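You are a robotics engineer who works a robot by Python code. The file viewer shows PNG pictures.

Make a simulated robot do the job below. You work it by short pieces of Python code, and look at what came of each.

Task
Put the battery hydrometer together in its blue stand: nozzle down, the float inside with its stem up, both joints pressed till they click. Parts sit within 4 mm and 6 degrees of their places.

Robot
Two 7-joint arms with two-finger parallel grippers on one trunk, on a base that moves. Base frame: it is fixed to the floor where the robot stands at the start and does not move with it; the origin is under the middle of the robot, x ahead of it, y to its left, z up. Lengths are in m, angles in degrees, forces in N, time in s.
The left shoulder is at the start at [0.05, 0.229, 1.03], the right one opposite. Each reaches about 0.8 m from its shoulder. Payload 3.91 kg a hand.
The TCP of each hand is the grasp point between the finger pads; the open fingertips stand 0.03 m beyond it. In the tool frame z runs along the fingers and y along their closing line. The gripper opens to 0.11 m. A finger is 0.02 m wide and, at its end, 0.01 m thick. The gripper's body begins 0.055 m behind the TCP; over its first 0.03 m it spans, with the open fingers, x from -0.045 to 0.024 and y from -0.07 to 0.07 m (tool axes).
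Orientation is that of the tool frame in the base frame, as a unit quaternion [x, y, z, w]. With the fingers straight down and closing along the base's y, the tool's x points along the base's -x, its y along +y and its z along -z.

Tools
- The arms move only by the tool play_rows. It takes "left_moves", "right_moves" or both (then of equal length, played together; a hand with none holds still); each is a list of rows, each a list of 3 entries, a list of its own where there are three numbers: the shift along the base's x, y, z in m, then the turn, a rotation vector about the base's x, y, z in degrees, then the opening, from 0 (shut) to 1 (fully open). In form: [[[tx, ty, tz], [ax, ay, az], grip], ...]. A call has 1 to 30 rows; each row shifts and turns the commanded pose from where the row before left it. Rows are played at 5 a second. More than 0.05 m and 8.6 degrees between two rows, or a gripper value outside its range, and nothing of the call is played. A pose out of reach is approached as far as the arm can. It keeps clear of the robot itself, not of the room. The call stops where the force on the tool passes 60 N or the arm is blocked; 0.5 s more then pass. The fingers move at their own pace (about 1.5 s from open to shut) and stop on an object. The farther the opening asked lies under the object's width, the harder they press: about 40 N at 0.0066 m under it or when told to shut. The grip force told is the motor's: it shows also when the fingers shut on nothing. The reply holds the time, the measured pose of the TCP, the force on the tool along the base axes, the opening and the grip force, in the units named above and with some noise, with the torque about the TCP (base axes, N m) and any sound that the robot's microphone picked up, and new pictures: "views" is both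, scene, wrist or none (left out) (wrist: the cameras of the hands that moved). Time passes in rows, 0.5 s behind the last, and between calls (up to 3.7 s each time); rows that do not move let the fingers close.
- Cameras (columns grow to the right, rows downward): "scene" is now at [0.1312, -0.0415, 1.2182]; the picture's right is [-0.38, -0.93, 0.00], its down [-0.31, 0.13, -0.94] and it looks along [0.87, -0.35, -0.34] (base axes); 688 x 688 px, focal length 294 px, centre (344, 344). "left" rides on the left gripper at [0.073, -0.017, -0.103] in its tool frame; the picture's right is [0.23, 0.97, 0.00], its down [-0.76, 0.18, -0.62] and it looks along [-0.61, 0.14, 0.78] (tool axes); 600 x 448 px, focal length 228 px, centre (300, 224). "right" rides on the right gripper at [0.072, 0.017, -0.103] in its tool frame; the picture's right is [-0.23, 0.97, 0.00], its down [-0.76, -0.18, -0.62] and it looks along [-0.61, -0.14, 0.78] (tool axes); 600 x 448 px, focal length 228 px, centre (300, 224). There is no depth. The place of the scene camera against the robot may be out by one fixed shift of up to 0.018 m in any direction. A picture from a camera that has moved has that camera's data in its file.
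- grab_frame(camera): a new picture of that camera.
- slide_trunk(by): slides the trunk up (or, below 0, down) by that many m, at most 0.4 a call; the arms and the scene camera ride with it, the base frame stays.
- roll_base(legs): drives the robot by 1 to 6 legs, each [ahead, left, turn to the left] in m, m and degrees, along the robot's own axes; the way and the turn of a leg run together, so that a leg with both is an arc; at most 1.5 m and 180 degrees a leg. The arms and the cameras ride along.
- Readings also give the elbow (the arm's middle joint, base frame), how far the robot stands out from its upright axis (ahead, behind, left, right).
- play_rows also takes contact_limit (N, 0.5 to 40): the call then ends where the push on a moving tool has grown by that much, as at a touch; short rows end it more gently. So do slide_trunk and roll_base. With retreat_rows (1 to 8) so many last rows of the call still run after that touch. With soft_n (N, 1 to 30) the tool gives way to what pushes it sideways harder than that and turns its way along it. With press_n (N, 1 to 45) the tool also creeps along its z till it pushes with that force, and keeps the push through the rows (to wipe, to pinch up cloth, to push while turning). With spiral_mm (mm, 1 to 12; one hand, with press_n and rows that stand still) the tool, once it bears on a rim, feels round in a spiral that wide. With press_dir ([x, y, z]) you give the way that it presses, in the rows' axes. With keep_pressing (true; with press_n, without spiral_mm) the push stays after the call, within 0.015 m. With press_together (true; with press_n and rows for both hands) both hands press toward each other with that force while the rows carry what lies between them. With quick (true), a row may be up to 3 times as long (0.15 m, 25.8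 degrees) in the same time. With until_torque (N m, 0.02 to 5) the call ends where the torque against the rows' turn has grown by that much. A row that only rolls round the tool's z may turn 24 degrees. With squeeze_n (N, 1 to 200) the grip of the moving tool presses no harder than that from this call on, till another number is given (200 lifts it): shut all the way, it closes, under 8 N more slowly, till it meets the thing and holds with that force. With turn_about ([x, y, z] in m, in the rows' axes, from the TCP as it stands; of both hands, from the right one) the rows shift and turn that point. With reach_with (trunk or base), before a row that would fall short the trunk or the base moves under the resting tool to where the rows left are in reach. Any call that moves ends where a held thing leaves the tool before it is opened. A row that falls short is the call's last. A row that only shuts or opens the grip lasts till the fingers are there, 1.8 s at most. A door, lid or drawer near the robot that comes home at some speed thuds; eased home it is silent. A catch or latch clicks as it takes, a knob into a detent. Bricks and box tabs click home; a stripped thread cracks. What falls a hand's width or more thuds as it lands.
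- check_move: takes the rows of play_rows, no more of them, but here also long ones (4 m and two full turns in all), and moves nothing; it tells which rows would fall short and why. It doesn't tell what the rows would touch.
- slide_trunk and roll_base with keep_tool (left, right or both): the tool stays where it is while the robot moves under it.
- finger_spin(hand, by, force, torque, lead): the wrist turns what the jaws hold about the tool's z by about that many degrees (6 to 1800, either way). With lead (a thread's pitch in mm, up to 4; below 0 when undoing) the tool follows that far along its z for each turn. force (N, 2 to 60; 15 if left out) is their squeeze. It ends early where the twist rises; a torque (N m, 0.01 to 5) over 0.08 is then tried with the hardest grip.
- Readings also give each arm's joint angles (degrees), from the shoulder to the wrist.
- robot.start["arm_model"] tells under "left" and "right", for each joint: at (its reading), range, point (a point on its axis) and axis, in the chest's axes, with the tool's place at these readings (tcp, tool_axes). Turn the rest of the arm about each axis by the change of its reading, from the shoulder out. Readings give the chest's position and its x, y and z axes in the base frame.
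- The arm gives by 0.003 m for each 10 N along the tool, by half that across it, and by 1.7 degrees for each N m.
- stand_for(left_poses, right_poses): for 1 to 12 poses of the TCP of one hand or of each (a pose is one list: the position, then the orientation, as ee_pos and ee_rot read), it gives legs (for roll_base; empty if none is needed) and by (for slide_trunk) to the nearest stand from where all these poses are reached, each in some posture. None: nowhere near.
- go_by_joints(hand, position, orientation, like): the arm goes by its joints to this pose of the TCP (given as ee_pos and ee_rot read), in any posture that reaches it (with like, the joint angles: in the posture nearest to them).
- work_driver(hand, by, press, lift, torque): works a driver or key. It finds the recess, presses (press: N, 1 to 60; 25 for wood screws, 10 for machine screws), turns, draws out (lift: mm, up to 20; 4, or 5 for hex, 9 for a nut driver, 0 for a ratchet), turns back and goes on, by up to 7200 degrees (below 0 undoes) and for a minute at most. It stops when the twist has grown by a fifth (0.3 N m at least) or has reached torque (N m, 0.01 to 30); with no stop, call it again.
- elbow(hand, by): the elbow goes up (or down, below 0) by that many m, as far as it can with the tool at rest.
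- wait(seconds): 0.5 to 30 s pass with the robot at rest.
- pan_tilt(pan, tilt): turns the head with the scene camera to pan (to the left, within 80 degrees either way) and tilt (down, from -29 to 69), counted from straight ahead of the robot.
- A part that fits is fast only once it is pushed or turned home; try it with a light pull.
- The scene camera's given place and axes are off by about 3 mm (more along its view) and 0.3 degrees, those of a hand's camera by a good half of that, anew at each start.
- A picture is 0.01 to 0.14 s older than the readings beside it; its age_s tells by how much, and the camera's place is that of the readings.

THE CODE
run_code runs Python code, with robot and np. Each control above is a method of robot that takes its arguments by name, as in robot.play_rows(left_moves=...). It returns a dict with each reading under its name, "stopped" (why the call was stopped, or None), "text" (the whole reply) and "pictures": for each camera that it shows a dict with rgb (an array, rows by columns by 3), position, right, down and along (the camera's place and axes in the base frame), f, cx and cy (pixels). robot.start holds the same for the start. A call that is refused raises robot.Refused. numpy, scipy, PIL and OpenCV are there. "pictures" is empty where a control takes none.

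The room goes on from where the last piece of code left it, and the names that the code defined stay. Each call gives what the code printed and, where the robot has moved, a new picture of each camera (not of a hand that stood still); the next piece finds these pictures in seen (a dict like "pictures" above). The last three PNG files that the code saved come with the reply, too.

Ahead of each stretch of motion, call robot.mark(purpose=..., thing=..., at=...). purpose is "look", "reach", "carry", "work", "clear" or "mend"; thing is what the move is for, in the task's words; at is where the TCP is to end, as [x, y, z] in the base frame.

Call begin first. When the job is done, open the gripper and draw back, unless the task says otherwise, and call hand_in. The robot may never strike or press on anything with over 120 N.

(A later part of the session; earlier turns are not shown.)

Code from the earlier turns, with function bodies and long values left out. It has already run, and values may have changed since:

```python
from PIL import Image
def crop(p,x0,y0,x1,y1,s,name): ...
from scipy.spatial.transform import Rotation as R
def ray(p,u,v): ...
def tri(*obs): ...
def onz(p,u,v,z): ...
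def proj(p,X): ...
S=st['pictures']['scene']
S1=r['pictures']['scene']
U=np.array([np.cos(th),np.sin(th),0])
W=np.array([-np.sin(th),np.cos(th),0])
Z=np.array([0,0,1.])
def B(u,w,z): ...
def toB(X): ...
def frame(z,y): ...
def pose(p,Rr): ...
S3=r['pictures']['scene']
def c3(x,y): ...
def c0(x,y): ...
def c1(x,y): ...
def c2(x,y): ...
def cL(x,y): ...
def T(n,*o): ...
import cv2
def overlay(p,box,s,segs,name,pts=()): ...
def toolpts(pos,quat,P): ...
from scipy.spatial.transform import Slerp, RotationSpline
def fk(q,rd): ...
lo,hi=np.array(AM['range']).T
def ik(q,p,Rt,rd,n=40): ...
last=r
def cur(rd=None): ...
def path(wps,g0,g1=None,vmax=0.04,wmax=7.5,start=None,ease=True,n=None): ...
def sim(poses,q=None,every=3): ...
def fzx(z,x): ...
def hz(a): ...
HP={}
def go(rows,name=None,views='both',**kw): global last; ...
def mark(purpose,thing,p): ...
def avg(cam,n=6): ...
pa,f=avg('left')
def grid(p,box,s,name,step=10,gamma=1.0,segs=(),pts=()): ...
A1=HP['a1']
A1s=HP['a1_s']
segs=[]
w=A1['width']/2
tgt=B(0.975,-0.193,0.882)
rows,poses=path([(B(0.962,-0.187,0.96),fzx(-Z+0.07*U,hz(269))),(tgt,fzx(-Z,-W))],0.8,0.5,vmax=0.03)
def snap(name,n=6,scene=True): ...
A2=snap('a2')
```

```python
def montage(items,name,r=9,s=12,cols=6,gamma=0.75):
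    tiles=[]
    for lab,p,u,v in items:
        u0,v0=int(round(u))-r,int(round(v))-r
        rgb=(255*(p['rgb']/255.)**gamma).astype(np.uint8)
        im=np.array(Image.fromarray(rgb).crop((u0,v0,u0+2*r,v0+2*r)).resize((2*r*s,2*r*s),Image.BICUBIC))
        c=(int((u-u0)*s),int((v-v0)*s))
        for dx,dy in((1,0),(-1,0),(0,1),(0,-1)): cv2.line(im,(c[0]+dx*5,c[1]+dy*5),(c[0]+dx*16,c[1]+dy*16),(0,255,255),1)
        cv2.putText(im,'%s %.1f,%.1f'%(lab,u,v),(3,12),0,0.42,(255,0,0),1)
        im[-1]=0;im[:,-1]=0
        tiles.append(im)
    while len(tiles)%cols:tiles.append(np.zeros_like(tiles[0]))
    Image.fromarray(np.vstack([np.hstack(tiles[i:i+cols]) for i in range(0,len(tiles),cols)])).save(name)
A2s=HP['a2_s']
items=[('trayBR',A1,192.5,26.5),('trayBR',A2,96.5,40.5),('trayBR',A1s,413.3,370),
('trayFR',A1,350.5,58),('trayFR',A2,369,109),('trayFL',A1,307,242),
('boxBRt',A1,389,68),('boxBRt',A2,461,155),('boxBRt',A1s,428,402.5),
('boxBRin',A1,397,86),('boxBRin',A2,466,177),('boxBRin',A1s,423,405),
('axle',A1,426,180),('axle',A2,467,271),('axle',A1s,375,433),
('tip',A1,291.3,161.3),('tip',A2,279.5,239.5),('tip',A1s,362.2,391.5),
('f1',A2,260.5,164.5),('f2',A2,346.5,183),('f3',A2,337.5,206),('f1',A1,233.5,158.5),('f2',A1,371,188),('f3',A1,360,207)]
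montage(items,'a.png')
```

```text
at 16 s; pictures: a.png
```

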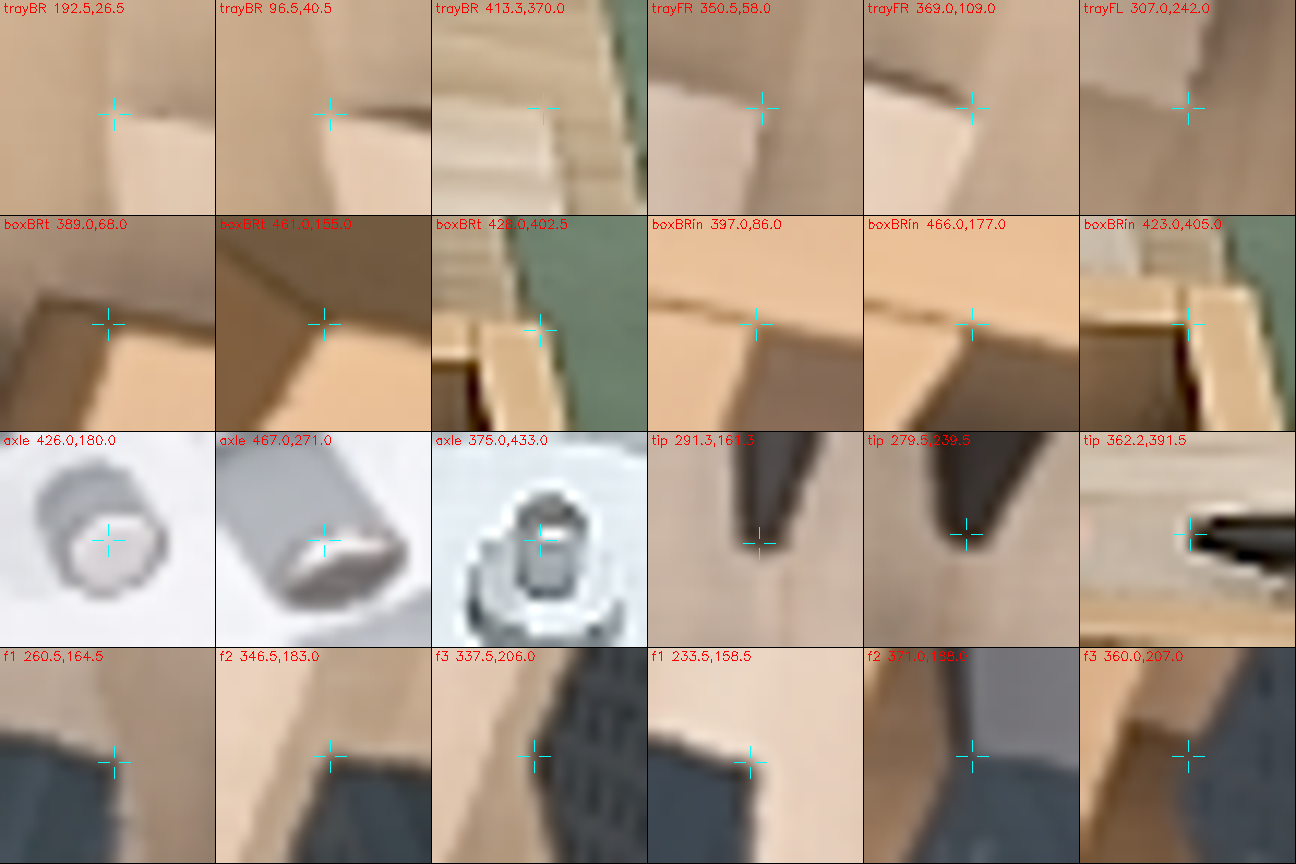

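```python
from scipy.optimize import least_squares
chest_R=np.array(last['chest axes']).T
def corr(p,cp):
    """corrected camera dict; cp: 6 hand (tool frame), 6 scene (shift in the chest frame, turn in cam frame)"""
    q=dict(p);M=np.c_[p['right'],p['down'],p['along']]
    uu,_,vv=np.linalg.svd(M);M=uu@vv
    if 'rot' in p:
        q['position']=p['position']+p['rot'].apply(cp[:3]);M=M@R.from_rotvec(cp[3:6]).as_matrix()
    else:
        q['position']=p['position']+chest_R@cp[6:9];M=M@R.from_rotvec(cp[9:12]).as_matrix()
    q['right'],q['down'],q['along']=M.T
    return q
OBS={'trayBR':[('a1',192.3,26.4),('a2',95.8,40.5),('a1_s',413.3,370)],
'trayFR':[('a1',350.5,58),('a2',369.2,109.3)],
'boxBRt':[('a1',389.5,68.2),('a2',461,155.3),('a1_s',428,402)],
'boxBRin':[('a1',397,86.2),('a2',466,177.5),('a1_s',422.8,405)],
'axle':[('a1',426.7,181),('a2',468.7,273.6),('a1_s',375.8,431.2)],
'tip':[('a1',291.4,161.5),('a2',279.4,239.7),('a1_s',362.2,391.5)],
'fl_end':[('a1',289,174.7),('a1_s',352.8,391.3)],
'fl_tip':[('a1',281.3,233.3),('a1_s',302.5,388)]}
FING=[('a2',1,-1,260.8,164.6),('a2',1,1,346.2,183.3),('a2',-1,1,337.3,206.5),('a1',1,-1,234,158.6),('a1',1,1,369.5,188),('a1',-1,1,359,209)]
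SF=[('a1_s','a1',[0,0.0537,0.03],396.0,345.3)]  # near fingertip's outer edge in the scene picture
CP=np.zeros(12)
def BA():
    global CP,PT,FP
    names=list(OBS)
    x0=np.r_[CP,0.009,0.03,0,np.concatenate([tri(*[(HP[c],u,v) for c,u,v in OBS[n]])[0] for n in names])]
    def res(x):
        cp=x[:12];a,zt,g=x[12:15];out=[];C={}
        def cam(c):
            if c not in C:C[c]=corr(HP[c],cp)
            return C[c]
        for i,n in enumerate(names):
            for c,u,v in OBS[n]: out+=list((proj(cam(c),x[15+3*i:18+3*i])-[u,v])/0.5)
        for c,sx,sy,u,v in FING:
            h=HP[c];out+=list((proj(cam(c),h['tcp']+h['rot'].apply([sx*a,sy*(h['width']/2+g),zt]))-[u,v])/0.6)
        for c,hc,X,u,v in SF:
            h=HP[hc];out+=list((proj(cam(c),h['tcp']+h['rot'].apply(X))-[u,v])/0.7)
        out+=list(cp/np.r_[[0.0018]*3,[0.003]*3,[0.009]*3,[0.005]*3])+[(a-0.009)/0.001,(zt-0.03)/0.0005,g/0.0005]
        return np.array(out)
    s=least_squares(res,x0,x_scale=1e-3)
    CP=s.x[:12];FP=s.x[12:15];PT={n:s.x[15+3*i:18+3*i] for i,n in enumerate(names)}
    cov=np.linalg.inv(s.jac.T@s.jac);sd=np.sqrt(np.diag(cov))
    print('hand mm',CP[:3]*1e3,'+-',sd[:3]*1e3,'deg',np.degrees(CP[3:6]),'\nscene mm',CP[6:9]*1e3,'deg',np.degrees(CP[9:]),'fing',FP,'rms',np.sqrt(np.mean(s.fun**2)),'max',abs(s.fun).max())
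    for i,n in enumerate(names):print(n,toB(PT[n]),(sd[15+3*i:18+3*i]*1e3).round(1))
BA()
def C(n): return corr(HP[n],CP)
def circ(c,ax,r,n=36):
    ax=np.array(ax,float);ax/=np.linalg.norm(ax);e1=np.cross(ax,[0.3,0.5,0.81]);e1/=np.linalg.norm(e1);e2=np.cross(ax,e1)
    t=np.linspace(0,2*np.pi,n+1)[:,None];return c+r*(np.cos(t)*e1+np.sin(t)*e2)
def lathe(c,ax,prof): return [circ(c+np.array(ax)*s,ax,r) for s,r in prof]
print(toB(tri((C('a1'),301.5,83.5),(C('a2'),299.8,145),(C('a1_s'),406.7,394.2))[0]))
tip=PT['tip'];NZ=[(0,0.0025),(0.015,0.005),(0.074,0.005),(0.074,0.015),(0.086,0.015),(0.086,0.006),(0.099,0.006)]
sg=lathe(tip,-W,NZ)
ims=[grid(C('a2'),(260,130,330,250),8,None,gamma=0.6,segs=sg),grid(C('a1'),(270,75,330,171),10,None,gamma=0.6,segs=sg)]
Image.fromarray(np.hstack(ims)).save('a.png')
grid(C('a1_s'),(355,375,420,410),14,'b.png',segs=sg);
```

```text
hand mm [-0.6228 -1.855  -1.0476] +- [0.5835 0.4136 0.9094] deg [0.4247 0.1413 0.1558] 
scene mm [-4.7158  5.1044  1.4364] deg [-0.1356  0.002  -0.0904] fing [0.0091 0.0299 0.0007] rms 0.5735187949649034 max 2.4710032504088923
trayBR [ 1.1279 -0.2363  0.7876] [1.9 0.8 2.9]
trayFR [ 0.9294 -0.238   0.7878] [0.6 0.7 2.2]
boxBRt [ 0.8907 -0.237   0.8592] [0.5 0.6 0.9]
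boxBRin [ 0.8788 -0.2252  0.8594] [0.5 0.6 0.9]
axle [ 0.8056 -0.1394  0.8509] [0.7 0.9 0.9]
tip [ 0.9773 -0.1053  0.8101] [0.6 0.9 1.4]
fl_end [ 0.9783 -0.0829  0.8084] [1.2 1.  2. ]
fl_tip [0.9768 0.0368 0.8083] [1.6 1.6 2.2]
[ 0.9786 -0.2057  0.8114]
at 16 s; pictures: a.png, b.png
```

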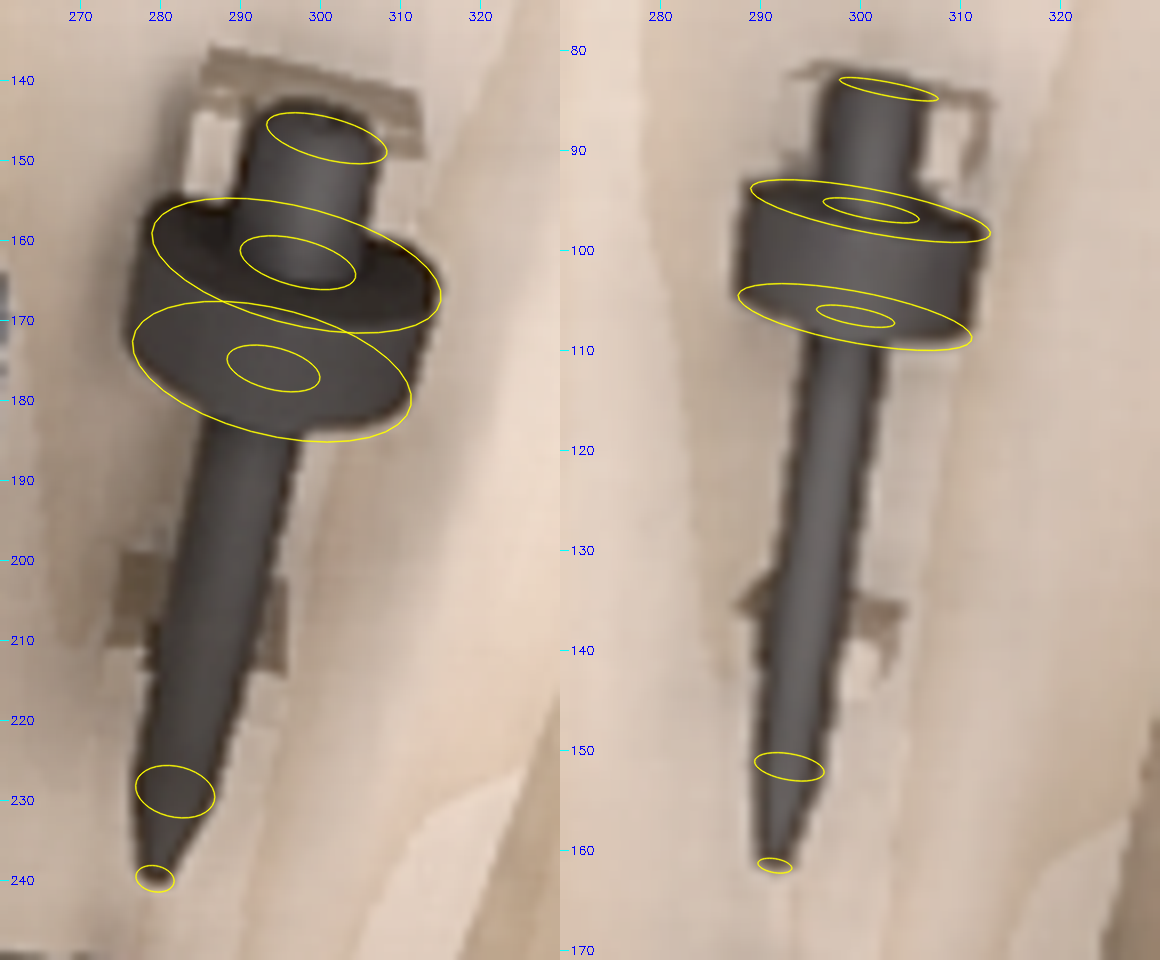

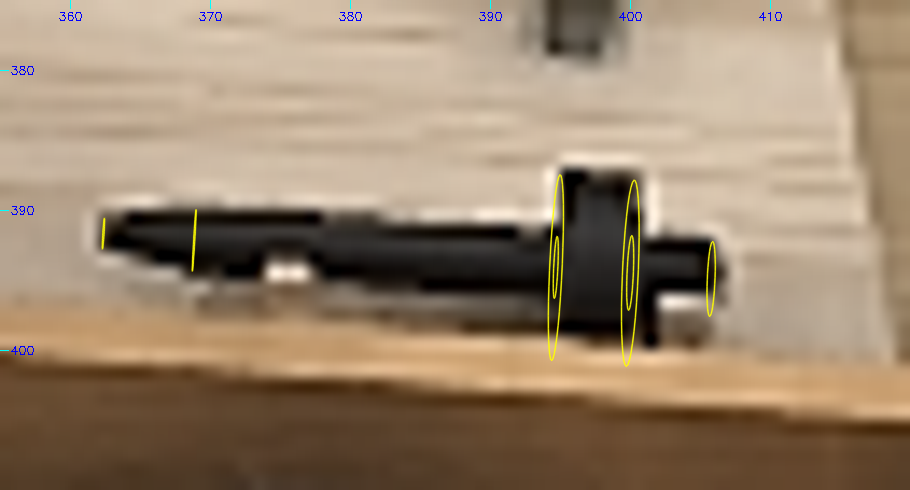

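```python
tgt=B(0.978,-0.192,0.8305)
rows,poses=path([(tgt,fzx(-Z,hz(270.3)))],0.5,0.44,vmax=0.02)
rows+=[[[0,0,0],[0,0,0],0.0]]
mark('reach','nozzle',tgt)
r=go(rows,'a3',squeeze_n=25)
A3=snap('a3')
sg=lathe(tip,-W,NZ)
grid(C('a3'),(220,140,400,280),6,'a.png',gamma=0.6,segs=sg);
```

```text
stopped: None | t 18.7 | tcp [ 0.9782 -0.1925  0.8301] z [-0.004 -0.002 -1.   ] x [ 0.005 -1.     0.002]
  F [-0.1  0.6 -0.3] T [-0.01 -0.01  0.03] grip 0.0303 22.1 q [104.9, 74.3, -111.6, 77.9, -84.3, 83.8, -32.3] elbow [0.801 0.048 1.052] chest z 1.0303
  >> left joints allow a turn about the tool's z of: [140.0, -200.0]
at 19 s; pictures: scene, left, a.png
```

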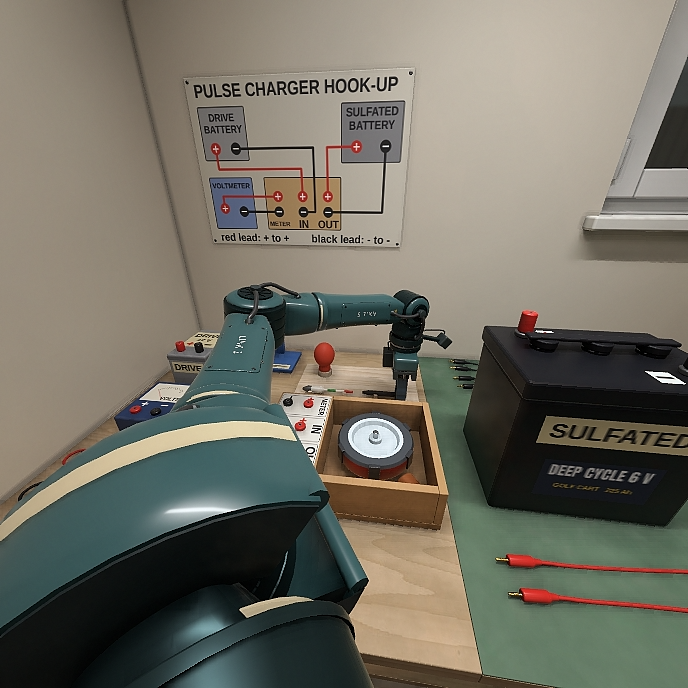

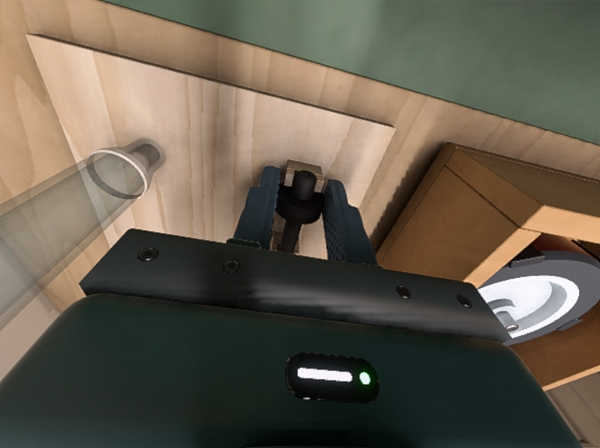

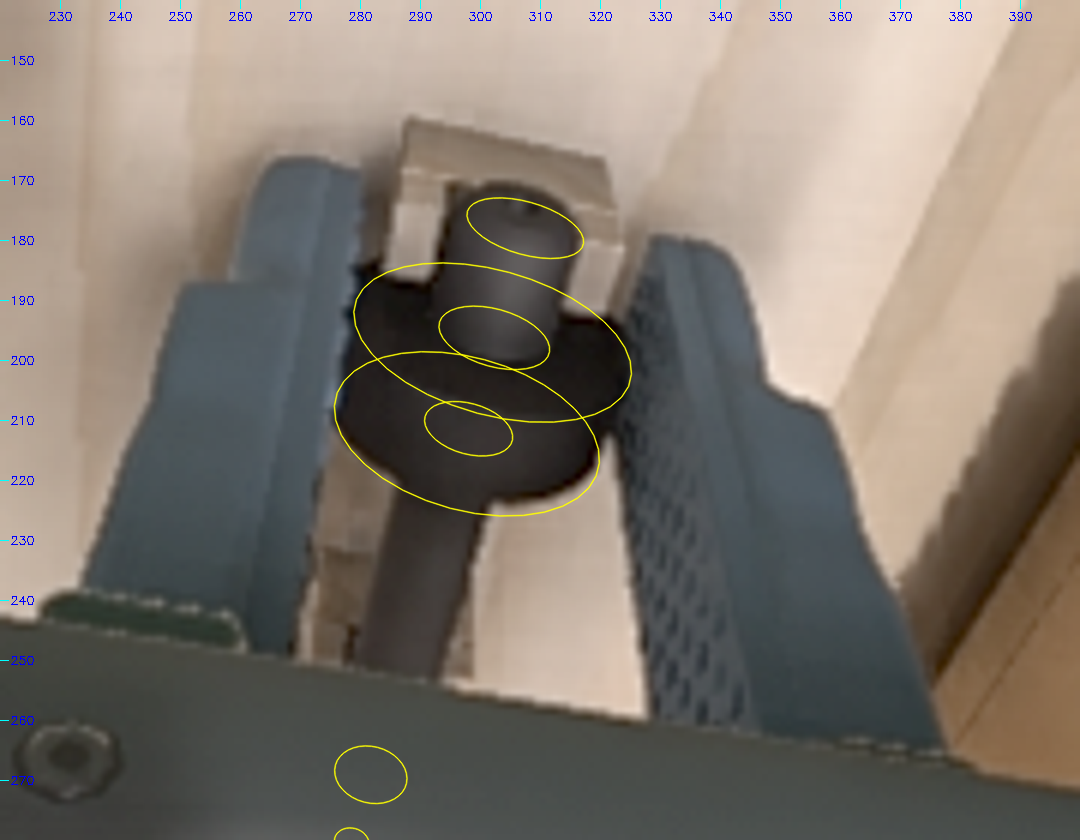

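```python
items=[('trayBR',A3,26.5,34.5),('trayFR',A3,394,127.5),('boxBRt',A3,541,205),('boxBRin',A3,539,231),('boxfoot',A3,446,142.5),('boxfoot',A2,412,121.5),
('rest1',A3,287.3,159.3),('rest1',A2,286,135.6),('rest2',A3,320.8,166.5),('rest2',A2,312,141.6),('hole',A3,308,174.5),('hole',A2,300.5,144.7),
('f1',A3,280,168.7),('f2',A3,328.5,179),('rest1',A1,296,81),('rest2',A1,313,84.5),('axle',A3,513,329),('boxfoot',A1,383,66)]
montage(items,'a.png',gamma=0.55)
```

```text
at 19 s; pictures: a.png
```

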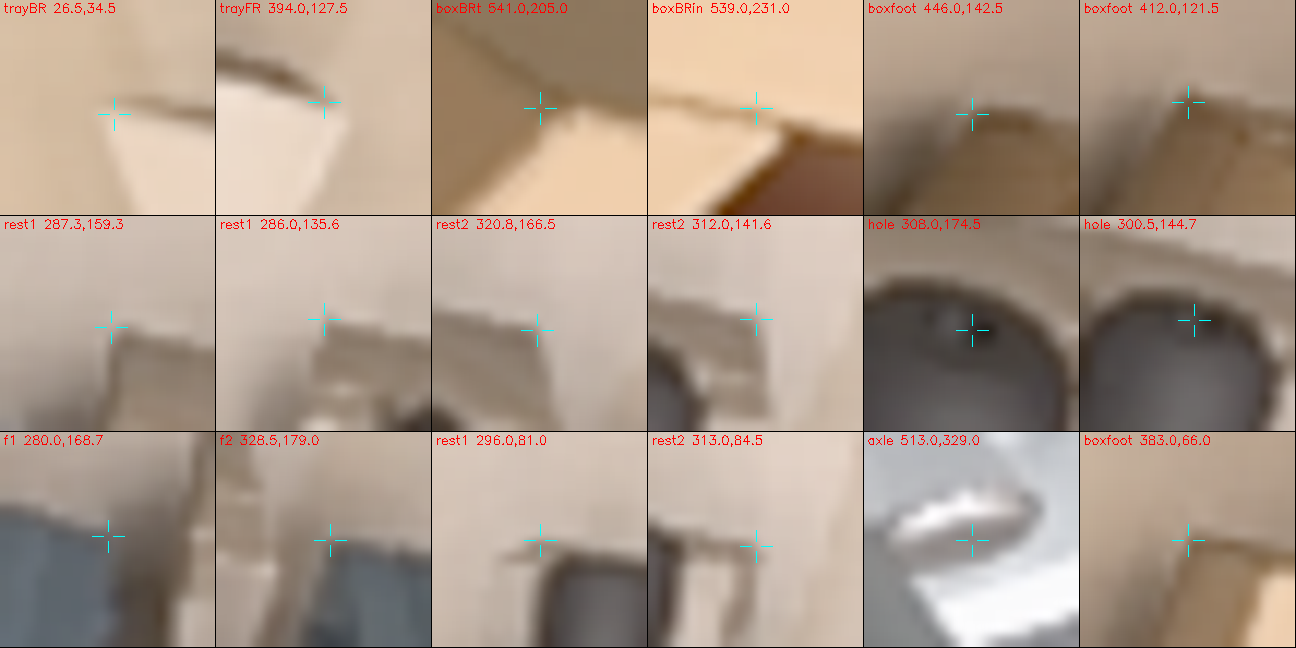

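```python
OBS['trayBR'].append(('a3',25.3,34.3));OBS['trayFR'].append(('a3',396.3,129.2));OBS['boxBRt'].append(('a3',544,204.8));OBS['boxBRin'].append(('a3',541.3,233))
OBS['boxfoot']=[('a3',445.7,141.8),('a2',411.6,121.3),('a1',383.2,65.8)]
OBS['rest1']=[('a3',287.5,159.1),('a2',286,135.6)];OBS['rest2']=[('a3',320.8,166.3),('a2',312,141.8)]
OBS['axle'].append(('a3',513,328.7))
OBS['plugend']=[('a3',306.7,174.4),('a2',299.7,144.7),('a1',301.5,83),('a1_s',406.7,394.2)]
FING+=[('a3',1,-1,280.2,168.7),('a3',1,1,328.5,179)]
BA()
ax=PT['tip']-PT['plugend'];print(np.linalg.norm(ax),toB(ax/np.linalg.norm(ax)))
NZ=[(0,0.0022),(0.015,0.005),(0.075,0.005),(0.075,0.016),(0.087,0.016),(0.087,0.0065),(0.099,0.0065),(0.102,0.005)]
sg=lathe(PT['tip'],-ax/np.linalg.norm(ax),NZ)
grid(C('a3'),(260,150,350,260),9,'a.png',gamma=0.5,segs=sg);
print('in tool: tip',A3['rot'].inv().apply(PT['tip']-A3['tcp']),'plug',A3['rot'].inv().apply(PT['plugend']-A3['tcp']))
HP['S']=S;HP['S1']=S1;HP['S3']=S3
def corr0(p):
    q=corr(p,np.r_[CP[:6],0,0,0,CP[9:]]);q['position']=p['position']+CP[6:9];return q
for n,o in dict(hole=[(270,163),(215,152),(246,111)],bulb=[(626,342),(476,247),(592,330)]).items():
    a,b,c=c3(*o[0]),c0(*o[1]),c1(*o[2])
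    T(n,(C('S3'),)+a[1:],(corr0(S),)+b[1:],(corr0(S1),)+c[1:])
```

```text
hand mm [-1.0091 -1.9517 -1.3182] +- [0.4936 0.3547 0.8242] deg [0.5881 0.1945 0.1939] 
scene mm [-4.787   5.5188  0.7041] deg [-0.1098  0.0566 -0.1327] fing [0.0091 0.0299 0.0007] rms 0.6271189125984119 max 3.4214283582160303
trayBR [ 1.1269 -0.237   0.7891] [1.2 0.6 1.7]
trayFR [ 0.9295 -0.2384  0.7898] [0.5 0.6 1.5]
boxBRt [ 0.8907 -0.2373  0.8594] [0.4 0.5 0.8]
boxBRin [ 0.8787 -0.2252  0.8593] [0.4 0.5 0.8]
axle [ 0.8056 -0.1398  0.851 ] [0.6 0.8 0.8]
tip [ 0.9773 -0.1058  0.8102] [0.6 0.9 1.3]
fl_end [ 0.9783 -0.0835  0.8083] [1.2 1.  1.9]
fl_tip [0.9768 0.0361 0.808 ] [1.6 1.5 2.1]
boxfoot [ 0.8894 -0.2372  0.782 ] [0.7 0.6 1.3]
rest1 [ 0.99   -0.2029  0.7854] [0.6 1.9 5.1]
rest2 [ 0.9666 -0.2028  0.785 ] [0.4 1.9 4.6]
plugend [ 0.9785 -0.2062  0.8106] [0.3 0.6 1.2]
0.10044066422581717 [-0.0125  0.9999 -0.0036]
in tool: tip [-0.0867  0.0005  0.0197] plug [ 0.0137 -0.0003  0.0196]
hole [1.1342 0.152  0.8872] [0.0025, 0.0015, 0.0033]
bulb [ 1.0761 -0.0018  0.8476] [0.0034, 0.002, 0.0036]
at 19 s; pictures: a.png
```

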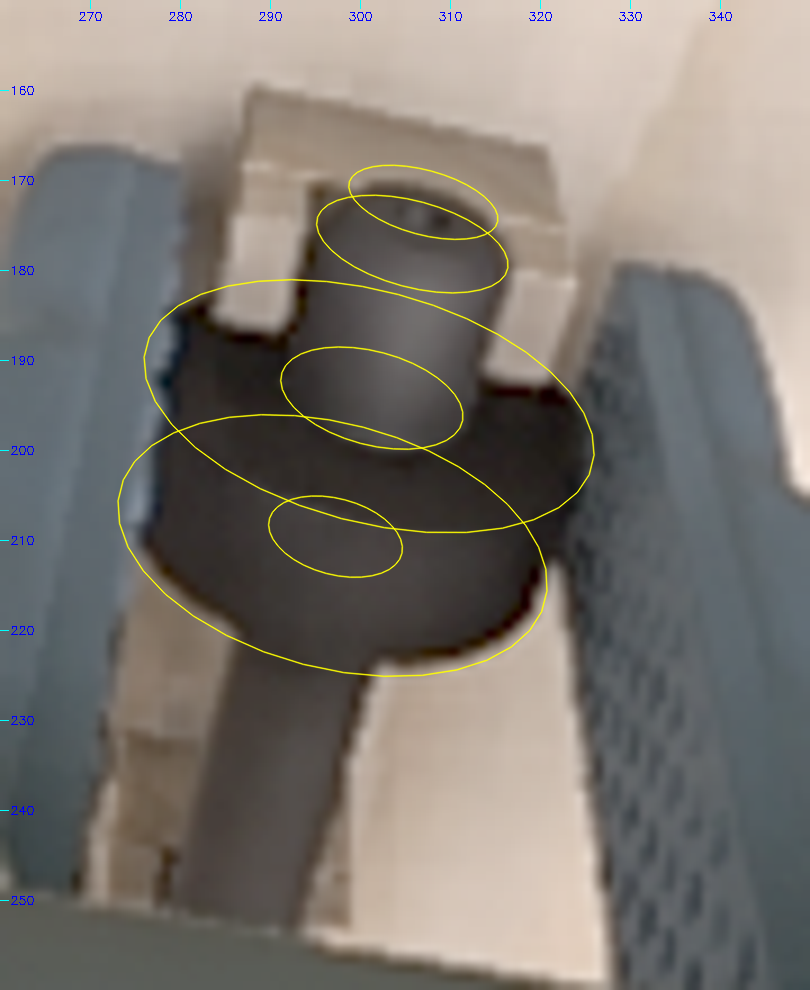

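```python
def camat(p,Rt):
    h=HP['a3'];q=dict(C('a3'));D=Rt*h['rot'].inv()
    q['position']=p+D.apply(q['position']-h['tcp'])
    for k in('right','down','along'):q[k]=D.apply(q[k])
    return q
def vis(p,Rt,X):
    uv=proj(camat(p,Rt),X);edge=229+(uv[0]-130)*0.157
    return uv.round(0),bool(uv[1]<edge-5)
hole=B(1.134,0.152,0.887)
R0=cur()[1];R1=fzx(U,Z);sl=Slerp([0,1],R.concatenate([R0,R1]))
wps=[(B(0.978,-0.192,0.87),R0),(B(0.975,-0.165,0.945),sl(0.15)),(B(0.98,-0.02,1.0),sl(0.68))]
rows,poses=path(wps,0,vmax=0.035)
q=sim(poses)
for p,Rt in poses[-4:]:print(toB(p),toB(Rt.apply([0,0,1])),vis(p,Rt,hole),vis(p,Rt,B(1.076,0,0.85)),toB(p+Rt.apply([-0.087,0,0.02])))
rows2,poses2=path([(B(1.0,0.10,1.0),sl(0.93)),(B(1.03,0.152,0.995),R1)],0,start=poses[-1]);q=sim(poses2,q)
print(vis(*poses2[-1],hole))
rows3,poses3=path([(B(1.114,0.152,0.985),R1),(B(1.114,0.152,0.90),R1)],0,start=poses2[-1]);q=sim(poses3,q)
print(robot.check_move(left_moves=rows+rows2)['text'],len(rows),len(rows2))
```

```text
0 [ 0.978 -0.192  0.842] [ 106.   74. -111.   78.  -84.   86.  -32.] err 0.0000 elbow [0.8  0.05 1.05] wrist [ 0.98 -0.19  1.03]
3 [ 0.976 -0.175  0.93 ] [ 118.   82. -106.   87.  -90.   92.  -23.] err 0.0000 elbow [0.78 0.09 1.05] wrist [ 0.95 -0.15  1.12]
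6 [ 0.975 -0.137  0.967] [ 123.   95. -101.  101. -100.   88.  -11.] err 0.0000 elbow [0.75 0.15 1.02] wrist [ 0.91 -0.09  1.14]
9 [ 0.976 -0.093  0.989] [ 126.  108.  -98.  113. -111.   81.   -2.] err 0.0000 elbow [0.71 0.19 0.98] wrist [ 0.86 -0.03  1.13]
12 [ 0.978 -0.041  0.999] [ 129.  122.  -97.  121. -123.   71.    7.] err 0.0000 elbow [0.66 0.21 0.94] wrist [0.83 0.02 1.1 ]
14 [ 0.98 -0.02  1.  ] [ 130.  127.  -98.  123. -128.   66.   10.] err 0.0000 elbow [0.64 0.22 0.92] wrist [0.82 0.03 1.08]
[ 0.9773 -0.0593  0.997 ] [ 0.736  -0.3285 -0.5919] (array([101., 229.]), False) (array([240., 211.]), True) [ 0.9633 -0.0146  0.9209]
[ 0.9784 -0.0411  0.9992] [ 0.7965 -0.3137 -0.5169] (array([115., 217.]), True) (array([254., 212.]), True) [ 0.9669 -0.0027  0.9194]
[ 0.9795 -0.0268  0.9999] [ 0.8375 -0.2966 -0.4589] (array([127., 209.]), True) (array([265., 214.]), True) [0.9703 0.0069 0.9178]
[ 0.98 -0.02  1.  ] [ 0.8553 -0.2868 -0.4315] (array([133., 206.]), True) (array([270., 215.]), True) [0.972  0.0116 0.9169]
0 [ 0.98  -0.012  1.   ] [ 131.  129.  -98.  123. -130.   65.   11.] err 0.0000 elbow [0.63 0.22 0.91] wrist [0.81 0.04 1.08]
3 [0.99 0.06 1.  ] [ 136.  140.  -99.  122. -141.   52.   15.] err 0.0000 elbow [0.59 0.21 0.87] wrist [0.81 0.09 1.04]
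6 [1.022 0.141 0.996] [ 142.  144. -100.  111. -147.   38.   18.] err 0.0000 elbow [0.58 0.19 0.84] wrist [0.83 0.14 1.  ]
7 [1.03  0.152 0.995] [ 144.  144. -100.  109. -148.   36.   17.] err 0.0000 elbow [0.59 0.19 0.84] wrist [0.84 0.15 1.  ]
(array([280., 234.]), True)
0 [1.047 0.152 0.995] [ 148.  141. -101.  105. -147.   36.   13.] err 0.0000 elbow [0.6  0.18 0.83] wrist [0.86 0.15 0.99]
3 [1.114 0.152 0.978] [ 156.  133. -108.   88. -147.   29.    9.] err 0.0000 elbow [0.65 0.16 0.85] wrist [0.92 0.15 0.98]
6 [1.114 0.152 0.9  ] [ 156.  139. -115.   84. -149.   18.    8.] err 0.0000 elbow [0.63 0.15 0.82] wrist [0.92 0.15 0.9 ]
every row is in reach 15 8
at 19 s; pictures: scene
```

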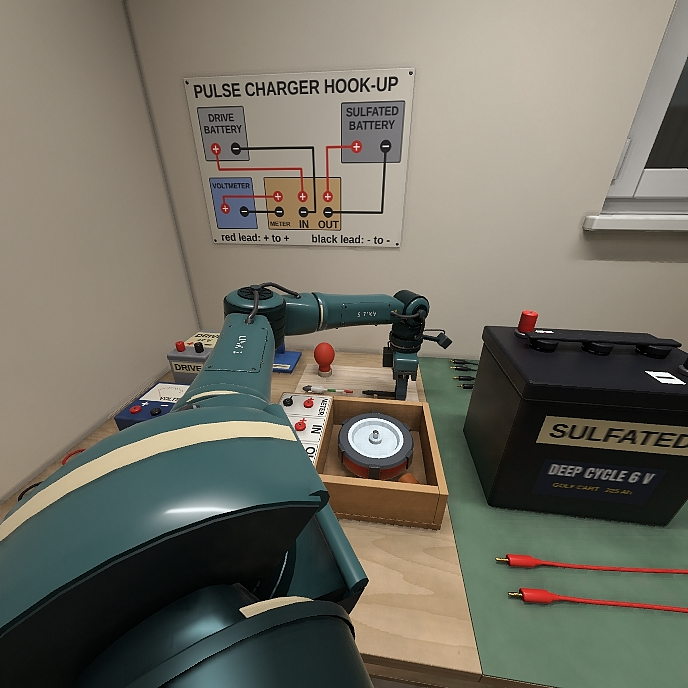

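```python
def swivels(q,p,Rt,step=12):
    out=[]
    q0,e=ik(q,p,Rt,last,100)
    for sgn in(1,-1):
        q=q0.copy();res=[]
        for k in range(400):
            x,Rx,P,A=fk(q,last);J=np.r_[np.cross(A,x-P).T,A.T*0.3];nv=np.linalg.svd(J)[2][-1]
            if k==0: prev=nv*sgn
            if nv@prev<0:nv=-nv
            prev=nv;q=q+nv*2
            if (q<lo).any() or (q>hi).any():break
            q,e=ik(q,p,Rt,last,3)
            if k%step==0: res.append((q.round(0),toB(fk(q,last)[2][3]).round(2)))
        out=out+res if sgn==1 else res[::-1]+out
    for a in out:print('   ',*a)
for yaw,p in ((0,B(1.114,0.152,0.90)),(20,B(1.115,0.145,0.90)),(20,B(1.115,0.145,1.15))):
    print(yaw,toB(p));swivels(q,p,fzx(hz(yaw),Z))
```

```text
0 [1.114 0.152 0.9  ]
    [ 167.  142. -111.   84. -139.   23.  -12.] [0.64 0.12 0.8 ]
    [ 157.  139. -114.   84. -148.   18.    7.] [0.63 0.15 0.82]
    [ 156.  139. -115.   84. -150.   18.   10.] [0.63 0.15 0.82]
    [ 149.  136. -117.   84. -161.   15.   29.] [0.63 0.18 0.84]
20 [1.115 0.145 0.9  ]
20 [1.115 0.145 1.15 ]
    [  87.  112.  -66.   88. -164.   55.   64.] [0.69 0.21 1.04]
    [  68.  116.  -58.   88. -161.   52.   75.] [0.68 0.21 1.08]
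    [  50.  122.  -53.   88. -159.   48.   88.] [0.66 0.21 1.14]
    [  34.  129.  -53.   88. -158.   44.  104.] [0.66 0.18 1.19]
    [  20.  136.  -55.   88. -158.   39.  121.] [0.65 0.14 1.23]
    [   7.  142.  -59.   88. -161.   35.  139.] [0.66 0.09 1.26]
at 19 s; pictures: none, as the robot has not moved
```

```python
rng=np.random.default_rng(0)
def sols(p,Rt,dz=0,N=60,rd=None):
    rd=dict(rd or last);rd['chest position']=list(np.array(rd['chest position'])+[0,0,dz])
    out=[]
    for i in range(N):
        q,e=ik(rng.uniform(lo+5,hi-5),p,Rt,rd,60)
        if e<5e-4 and np.minimum(q-lo,hi-q).min()>1: out.append((toB(fk(q,rd)[2][3]),q))
    return out
def show(o,n=7):
    for br,f in (('J6+',lambda q:q[5]>0),('J6-',lambda q:q[5]<0)):
        a=sorted([x for x in o if f(x[1])],key=lambda x:x[0][2])
        for i in sorted(set(np.linspace(0,len(a)-1,n).round().astype(int))) if a else []: print('    ',br,a[i][1].round(0),a[i][0].round(2))
for yaw in (-30,-15,0,20):
    print('yaw',yaw);show(sols(B(1.134,0.152,0.90)-0.02*hz(yaw),fzx(hz(yaw),Z),N=120),5)
```

```text
yaw -30
     J6+ [   5.   48.   89.   58. -101.   66.  -73.] [0.71 0.09 0.84]
     J6+ [ 165.  131. -101.   58.  -76.   53.  -73.] [0.68 0.14 0.85]
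     J6+ [ 131.  124. -115.   58.  -20.   36.  -94.] [0.66 0.21 0.92]
     J6+ [  98.  115. -120.   58.   38.   39. -125.] [0.67 0.22 1.  ]
     J6+ [  36.  106. -104.   58.   89.   60. -138.] [0.73 0.17 1.08]
     J6- [ -4.  48.  84.  58.  89. -60. 108.] [0.7  0.11 0.84]
     J6- [ 32.  49. 102.  58.  48. -83.  99.] [0.76 0.03 0.87]
     J6- [ 57.  54. 112.  58.  19. -92.  85.] [0.8  0.   0.93]
     J6- [  60.  108. -113.   58. -105.  -52.   43.] [0.71 0.19 1.06]
     J6- [ -5. 105. -84.  58. -72. -70.  44.] [0.76 0.13 1.09]
yaw -15
     J6+ [   0.   39.   81.   74. -108.   46.  -57.] [0.68 0.08 0.8 ]
     J6+ [-31.  45.  69.  74. -77.  21. -55.] [0.64 0.18 0.85]
     J6+ [-49.  50.  65.  74. -30.  10. -86.] [0.63 0.22 0.9 ]
     J6+ [  85.  117. -115.   74.   87.   27. -168.] [0.66 0.23 1.03]
     J6+ [ 165.   68.  105.   74.  129.   65. -151.] [0.76 0.11 1.13]
     J6- [  5.  38.  83.  74.  68. -50. 121.] [0.69 0.06 0.8 ]
     J6- [-30.  45.  70.  74. 101. -22. 125.] [0.64 0.17 0.85]
     J6- [ 128.  129. -116.   74.  163.   -9.   84.] [0.63 0.22 0.91]
     J6- [  56.  113. -106.   74.  -77.  -41.   14.] [0.69 0.2  1.08]
     J6- [169.  68. 104.  74. -52. -64.  28.] [0.76 0.11 1.13]
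yaw 0
     J6+ [  20.   30.   83.   84. -138.   44.  -52.] [ 0.7  -0.01  0.79]
     J6+ [ -15.   38.   68.   84. -140.   22.   -9.] [0.64 0.12 0.8 ]
     J6+ [ -32.   44.   63.   84. -163.   15.   31.] [0.63 0.18 0.85]
     J6+ [-59.  54.  60.  84. 146.  19. 107.] [0.63 0.23 0.93]
     J6+ [ 166.   64.  111.   84.  150.   60. -170.] [0.76 0.1  1.14]
     J6- [ -3.  35.  73.  84.  45. -29. 153.] [0.66 0.08 0.79]
     J6- [ 51.  31.  98.  84.  30. -60. 100.] [ 0.76 -0.1   0.87]
     J6- [ 81.  38. 111.  84.  12. -70.  72.] [ 0.8  -0.11  0.99]
     J6- [-64. 130. -61.  84. -10. -70.  42.] [ 0.81 -0.04  1.1 ]
     J6- [-16. 116. -68.  84. -30. -60.  11.] [0.76 0.09 1.15]
yaw 20
     J6+ [  0.  34.  61.  88. 163.  31.  30.] [0.66 0.06 0.78]
     J6+ [ 158.  135. -127.   88.  156.   39.   65.] [0.65 0.15 0.83]
     J6+ [-34.  51.  51.  88. 156.  43.  79.] [0.65 0.18 0.87]
     J6+ [ 136.  124. -129.   88.  157.   47.   89.] [0.66 0.2  0.9 ]
     J6+ [  93.   31.  115.   88. -157.   49. -127.] [ 0.79 -0.15  1.03]
     J6- [  11.   29.   67.   88.  -10.  -29. -170.] [0.67 0.01 0.77]
     J6- [ -20.   44.   54.   88.  -24.  -38. -118.] [0.65 0.14 0.83]
     J6- [ 73.  24. 105.  88.  24. -41.  78.] [ 0.77 -0.17  0.95]
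     J6- [ 33. 108. -80.  88.  -9. -60. -39.] [0.73 0.17 1.1 ]
     J6- [-33. 122. -51.  88.   5. -61.  -4.] [0.78 0.04 1.15]
at 19 s; pictures: none, as the robot has not moved
```

```python
print(robot.check_move(left_moves=rows).keys())
# how well does the model predict the controller's elbow?
q=np.array([129.0,78.4,-103.0,94.0,-92.2,110.6,-26.9])
_,ps=path([(B(0.962,-0.187,0.96),fzx(-Z+0.07*U,hz(269))),(B(0.975,-0.193,0.882),fzx(-Z,-W))],0,start=(HP['a1']['tcp'],HP['a1']['rot']))
sim(ps,q,every=99)
yaw=15
Rs=fzx(hz(yaw),Z)
pre=B(1.134,0.152,0.995)-0.105*hz(yaw)
o=sols(pre,Rs,N=250)
o=sorted([x for x in o if x[1][5]<0 and x[1][2]<0 and x[0][2]>0.97],key=lambda x:x[1][0])
for e,q in o:print(q.round(0),e.round(2))
```

```text
dict_keys(['stopped', 'text', 'every row is in reach', 'pictures'])
0 [ 0.938 -0.173  1.01 ] [ 126.   78. -101.   92.  -92.  109.  -28.] err 0.0000 elbow [0.79 0.08 1.08] wrist [ 0.9  -0.17  1.2 ]
5 [ 0.975 -0.193  0.882] [ 105.   75. -102.   78.  -87.   93.  -32.] err 0.0000 elbow [0.8  0.05 1.05] wrist [ 0.98 -0.19  1.07]
[-15. 143. -68. 114.  -3. -64.   3.] [0.71 0.02 1.26]
[-14. 142. -68. 114.  -4. -64.   2.] [0.71 0.03 1.26]
[-10. 141. -69. 114.  -4. -64.  -2.] [0.7  0.05 1.25]
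[ -6. 140. -69. 114.  -5. -63.  -6.] [0.7  0.06 1.25]
[ -4. 139. -69. 114.  -5. -63.  -8.] [0.69 0.07 1.25]
[  3. 137. -70. 114.  -5. -63. -14.] [0.68 0.09 1.25]
[  5. 137. -70. 114.  -6. -63. -16.] [0.68 0.1  1.24]
[  8. 136. -71. 114.  -6. -62. -19.] [0.68 0.11 1.24]
[ 15. 134. -72. 114.  -6. -62. -25.] [0.67 0.14 1.23]
[ 17. 134. -73. 114.  -6. -62. -27.] [0.67 0.14 1.22]
[ 30. 131. -76. 114.  -7. -61. -37.] [0.65 0.18 1.2 ]
[ 31. 131. -76. 114.  -7. -60. -38.] [0.65 0.18 1.19]
[ 35. 130. -77. 114.  -7. -60. -41.] [0.65 0.19 1.18]
[ 44. 129. -80. 114.  -7. -59. -48.] [0.64 0.21 1.16]
[ 46. 129. -81. 114.  -7. -59. -50.] [0.64 0.21 1.16]
[ 48. 129. -82. 114.  -7. -59. -51.] [0.63 0.22 1.15]
[ 49. 129. -82. 114.  -7. -59. -51.] [0.63 0.22 1.15]
[ 58. 128. -85. 114.  -8. -58. -58.] [0.63 0.23 1.13]
[ 67. 128. -88. 114.  -8. -57. -65.] [0.62 0.24 1.1 ]
[ 84. 128. -94. 114.  -7. -56. -78.] [0.61 0.25 1.05]
[ 86. 128. -95. 114.  -7. -56. -79.] [0.61 0.25 1.04]
[ 87. 128. -96. 114.  -7. -56. -80.] [0.61 0.25 1.04]
[ 89. 128. -96. 114.  -7. -56. -81.] [0.61 0.25 1.03]
[ 92. 129. -97. 114.  -7. -55. -84.] [0.61 0.25 1.02]
[ 106.  130. -102.  114.   -6.  -54.  -96.] [0.6  0.25 0.97]
at 19 s; pictures: scene
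```

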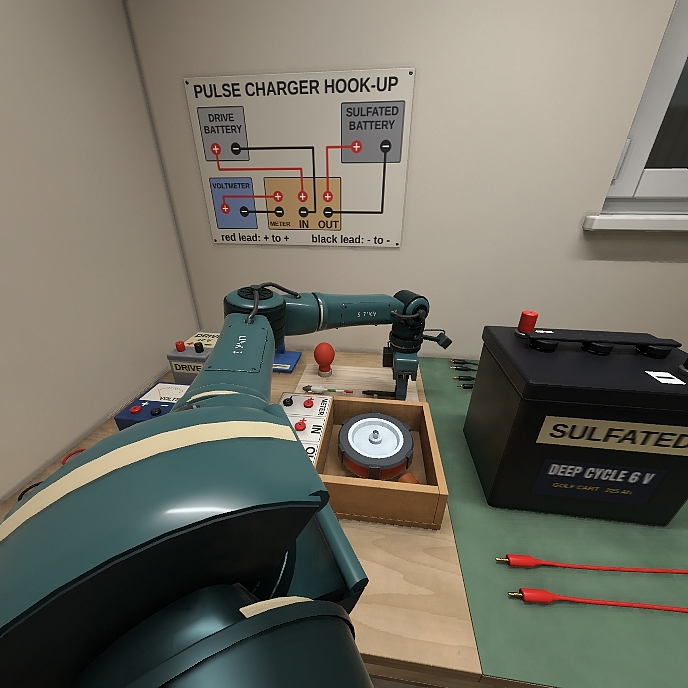

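```python
lift=B(0.972,-0.175,0.95)
rowsL,posesL=path([(B(0.978,-0.192,0.87),R0),(lift,sl(0.1))],0,vmax=0.035)
qL=sim(posesL,every=99)
def jtrace(qa,qb,tipv=(-0.087,0,0.02),n=11):
    for s in np.linspace(0,1,n):
        q=qa+(qb-qa)*s;p,Rt,P,A=fk(q,last)
        print('%.1f'%s,'tcp',toB(p).round(3),'tip',toB(p+Rt.apply(tipv)).round(3),'z',toB(Rt.apply([0,0,1])).round(2),'x',toB(Rt.apply([1,0,0])).round(2),'elb',toB(P[3]).round(2),'J6 %.0f'%q[5],vis(p,Rt,hole))
qE,e=ik([44,129,-80,114,-7,-59,-48],pre,Rs,last);print(qE)
jtrace(qL,qE)
```

```text
0 [ 0.978 -0.192  0.84 ] [ 106.   74. -111.   78.  -84.   86.  -32.] err 0.0000 elbow [0.8  0.05 1.05] wrist [ 0.98 -0.19  1.03]
5 [ 0.972 -0.175  0.95 ] [ 119.   81. -104.   86.  -89.   96.  -23.] err 0.0000 elbow [0.79 0.09 1.06] wrist [ 0.95 -0.15  1.14]
[ 44.0704 129.3956 -80.1353 113.9711  -7.4084 -59.3417 -47.9466]
0.0 tcp [ 0.972 -0.175  0.95 ] tip [ 0.964 -0.092  0.919] z [ 0.12 -0.11 -0.99] x [ 0.12 -0.98  0.13] elb [0.79 0.09 1.06] J6 96 (array([115., 345.]), False)
0.1 tcp [ 0.965 -0.2    0.916] tip [ 0.958 -0.126  0.867] z [ 0.07 -0.35 -0.93] x [ 0.1  -0.93  0.36] elb [0.78 0.11 1.04] J6 80 (array([ 21., 486.]), False)
0.2 tcp [ 0.961 -0.215  0.899] tip [ 0.951 -0.156  0.834] z [ 0.06 -0.56 -0.82] x [ 0.14 -0.81  0.56] elb [0.77 0.13 1.03] J6 65 (array([-245.,  777.]), False)
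0.3 tcp [ 0.966 -0.218  0.895] tip [ 0.95  -0.176  0.818] z [ 0.12 -0.72 -0.68] x [ 0.21 -0.65  0.73] elb [0.75 0.15 1.03] J6 49 (array([-2002.,  2318.]), False)
0.4 tcp [ 0.981 -0.206  0.899] tip [ 0.961 -0.182  0.816] z [ 0.24 -0.81 -0.54] x [ 0.29 -0.47  0.84] elb [0.73 0.17 1.03] J6 34 (array([ 2935., -1584.]), True)
0.5 tcp [ 1.003 -0.178  0.908] tip [ 0.982 -0.171  0.821] z [ 0.42 -0.81 -0.4 ] x [ 0.33 -0.28  0.9 ] elb [0.72 0.19 1.04] J6 18 (array([2210., -576.]), True)
0.6 tcp [ 1.027 -0.135  0.918] tip [ 1.011 -0.14   0.831] z [ 0.62 -0.72 -0.3 ] x [ 0.32 -0.11  0.94] elb [0.7  0.2  1.05] J6 3 (array([59345., -9562.]), True)
0.7 tcp [ 1.047 -0.077  0.931] tip [ 1.039 -0.09   0.843] z [ 0.81 -0.55 -0.22] x [0.27 0.02 0.96] elb [0.68 0.21 1.08] J6 -13 (array([-552.,  187.]), False)
0.8 tcp [ 1.057 -0.01   0.946] tip [ 1.059 -0.023  0.858] z [ 0.94 -0.31 -0.15] x [0.19 0.08 0.98] elb [0.66 0.22 1.1 ] J6 -28 (array([  7., 168.]), True)
0.9 tcp [1.052 0.06  0.967] tip [1.065 0.053 0.879] z [ 1.   -0.03 -0.09] x [0.09 0.08 0.99] elb [0.65 0.22 1.13] J6 -44 (array([184., 196.]), True)
1.0 tcp [1.033 0.125 0.995] tip [1.052 0.13  0.908] z [ 0.97  0.26 -0.  ] x [0. 0. 1.] elb [0.64 0.21 1.16] J6 -59 (array([280., 234.]), True)
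at 19 s; pictures: none, as the robot has not moved
```

```python
def hybrid(q,p,qw,elz):
    def res(x):
        qq=np.r_[x,qw];t,Rt,P,A=fk(qq,last);return np.r_[t-p,(P[3][2]-elz)*0.3]
    s=least_squares(res,q[:4]);return np.r_[s.x,qw]
P2=B(1.02,0.04,1.005);R2=fzx(hz(-3)-0.1*Z,Z)
o=sols(P2,R2,N=120)
o=sorted([x for x in o if x[1][5]<0 and x[1][2]<0 and x[0][2]>1.05],key=lambda x:abs(x[0][2]-1.14))
q2=o[0][1];print(q2.round(0),o[0][0])
qL0=np.array(last['left_joint angles'])
for f,p in((0.5,B(0.985,-0.11,1.01)),(0.55,B(0.99,-0.09,1.02))):
    qV=hybrid(qL,p,qL[4:]+(q2[4:]-qL[4:])*f,1.10);print(qV.round(0))
    pV,RV=fk(qV,last)[:2]
    rowsL,posesL=path([(B(0.978,-0.192,0.87),R0),(B(0.975,-0.17,0.95),Slerp([0,1],R.concatenate([R0,RV]))(0.3)),(pV,RV)],0,vmax=0.035)
    qs=sim(posesL,every=2)
    jtrace(qs,q2,n=7)
```

```text
[ 54. 131. -77. 120.  -6. -43. -60.] [0.619  0.2266 1.1429]
[ 64. 121. -66. 106. -48.  26. -42.]
0 [ 0.978 -0.192  0.842] [ 106.   74. -111.   78.  -84.   86.  -32.] err 0.0000 elbow [0.8  0.05 1.05] wrist [ 0.98 -0.19  1.03]
2 [ 0.977 -0.189  0.897] [ 113.   78. -108.   81.  -85.   90.  -30.] err 0.0000 elbow [0.79 0.07 1.06] wrist [ 0.97 -0.17  1.09]
4 [ 0.975 -0.171  0.948] [ 119.   87. -103.   89.  -86.   88.  -27.] err 0.0000 elbow [0.77 0.11 1.04] wrist [ 0.95 -0.12  1.13]
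6 [ 0.976 -0.155  0.975] [ 122.   96. -100.   95.  -86.   81.  -24.] err 0.0000 elbow [0.75 0.15 1.02] wrist [ 0.93 -0.07  1.14]
8 [ 0.978 -0.138  0.996] [125. 104. -98. 100. -86.  73. -23.] err 0.0000 elbow [0.73 0.17 1.  ] wrist [ 0.91 -0.02  1.13]
10 [ 0.982 -0.12   1.008] [127. 112. -99. 104. -86.  62. -22.] err 0.0000 elbow [0.7  0.19 0.97] wrist [0.9  0.02 1.11]
12 [ 0.985 -0.11   1.01 ] [ 129.  117. -100.  106.  -85.   55.  -23.] err 0.0000 elbow [0.68 0.2  0.95] wrist [0.89 0.03 1.09]
0.0 tcp [ 0.985 -0.11   1.01 ] tip [ 0.986 -0.087  0.924] z [ 0.5  -0.76 -0.42] x [ 0.1  -0.43  0.9 ] elb [0.68 0.2  0.95] J6 55 (array([-95., 444.]), False)
0.2 tcp [ 0.975 -0.12   1.018] tip [ 0.98  -0.112  0.929] z [ 0.49 -0.83 -0.27] x [ 0.06 -0.27  0.96] elb [0.66 0.22 0.97] J6 39 (array([-279.,  549.]), False)
0.3 tcp [ 0.977 -0.113  1.028] tip [ 0.984 -0.12   0.94 ] z [ 0.55 -0.83 -0.12] x [ 0.05 -0.11  0.99] elb [0.65 0.23 0.99] J6 22 (array([-432.,  569.]), False)
0.5 tcp [ 0.989 -0.093  1.035] tip [ 0.998 -0.108  0.948] z [ 0.67 -0.75 -0.03] x [0.05 0.01 1.  ] elb [0.63 0.24 1.03] J6 6 (array([-346.,  442.]), False)
0.7 tcp [ 1.006 -0.059  1.033] tip [ 1.018 -0.077  0.946] z [ 0.81 -0.58  0.  ] x [0.05 0.08 1.  ] elb [0.62 0.25 1.06] J6 -11 (array([-126.,  307.]), False)
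0.8 tcp [ 1.019 -0.013  1.021] tip [ 1.033 -0.026  0.934] z [ 0.94 -0.35 -0.03] x [0.06 0.07 1.  ] elb [0.62 0.24 1.1 ] J6 -27 (array([ 55., 238.]), False)
1.0 tcp [1.02  0.04  1.005] tip [1.031 0.039 0.916] z [ 0.99 -0.05 -0.1 ] x [ 0.1  -0.01  1.  ] elb [0.62 0.23 1.14] J6 -43 (array([182., 208.]), True)
[ 66. 124. -70. 108. -43.  19. -44.]
0 [ 0.978 -0.192  0.842] [ 106.   74. -111.   78.  -84.   86.  -32.] err 0.0000 elbow [0.8  0.05 1.05] wrist [ 0.98 -0.19  1.03]
2 [ 0.977 -0.189  0.895] [ 112.   78. -108.   81.  -85.   89.  -30.] err 0.0000 elbow [0.79 0.07 1.06] wrist [ 0.97 -0.17  1.08]
4 [ 0.975 -0.174  0.943] [ 118.   87. -103.   89.  -86.   87.  -26.] err 0.0000 elbow [0.77 0.11 1.04] wrist [ 0.95 -0.12  1.12]
6 [ 0.976 -0.157  0.972] [ 122.   96. -100.   96.  -87.   81.  -22.] err 0.0000 elbow [0.75 0.15 1.02] wrist [ 0.93 -0.07  1.13]
8 [ 0.978 -0.138  0.996] [125. 104. -98. 101. -88.  73. -20.] err 0.0000 elbow [0.73 0.17 1.  ] wrist [ 0.91 -0.02  1.13]
10 [ 0.983 -0.116  1.013] [127. 112. -97. 105. -89.  63. -19.] err 0.0000 elbow [0.7  0.19 0.97] wrist [0.89 0.02 1.12]
12 [ 0.989 -0.095  1.02 ] [130. 119. -99. 108. -89.  53. -19.] err 0.0000 elbow [0.67 0.21 0.94] wrist [0.88 0.05 1.09]
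13 [ 0.99 -0.09  1.02] [ 131.  121. -100.  108.  -89.   51.  -20.] err 0.0000 elbow [0.67 0.21 0.94] wrist [0.88 0.05 1.08]
0.0 tcp [ 0.99 -0.09  1.02] tip [ 0.992 -0.075  0.932] z [ 0.58 -0.74 -0.34] x [ 0.11 -0.34  0.93] elb [0.67 0.21 0.94] J6 51 (array([-77., 401.]), False)
0.2 tcp [ 0.979 -0.1    1.029] tip [ 0.986 -0.098  0.94 ] z [ 0.56 -0.81 -0.19] x [ 0.05 -0.2   0.98] elb [0.65 0.23 0.96] J6 35 (array([-210.,  476.]), False)
0.3 tcp [ 0.978 -0.096  1.04 ] tip [ 0.988 -0.106  0.952] z [ 0.6  -0.8  -0.07] x [ 0.03 -0.06  1.  ] elb [0.64 0.24 0.99] J6 20 (array([-304.,  488.]), False)
0.5 tcp [ 0.988 -0.079  1.046] tip [ 1.    -0.097  0.959] z [ 0.7  -0.72  0.01] x [0.02 0.04 1.  ] elb [0.62 0.25 1.02] J6 4 (array([-248.,  405.]), False)
0.7 tcp [ 1.004 -0.049  1.042] tip [ 1.019 -0.069  0.956] z [ 0.83 -0.56  0.03] x [0.03 0.09 1.  ] elb [0.62 0.25 1.06] J6 -12 (array([-87., 304.]), False)
0.8 tcp [ 1.018 -0.009  1.027] tip [ 1.033 -0.022  0.94 ] z [ 0.94 -0.34 -0.01] x [0.04 0.08 1.  ] elb [0.62 0.24 1.1 ] J6 -28 (array([ 65., 241.]), False)
1.0 tcp [1.02  0.04  1.005] tip [1.031 0.039 0.916] z [ 0.99 -0.05 -0.1 ] x [ 0.1  -0.01  1.  ] elb [0.62 0.23 1.14] J6 -43 (array([182., 208.]), True)
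at 19 s; pictures: none, as the robot has not moved
```

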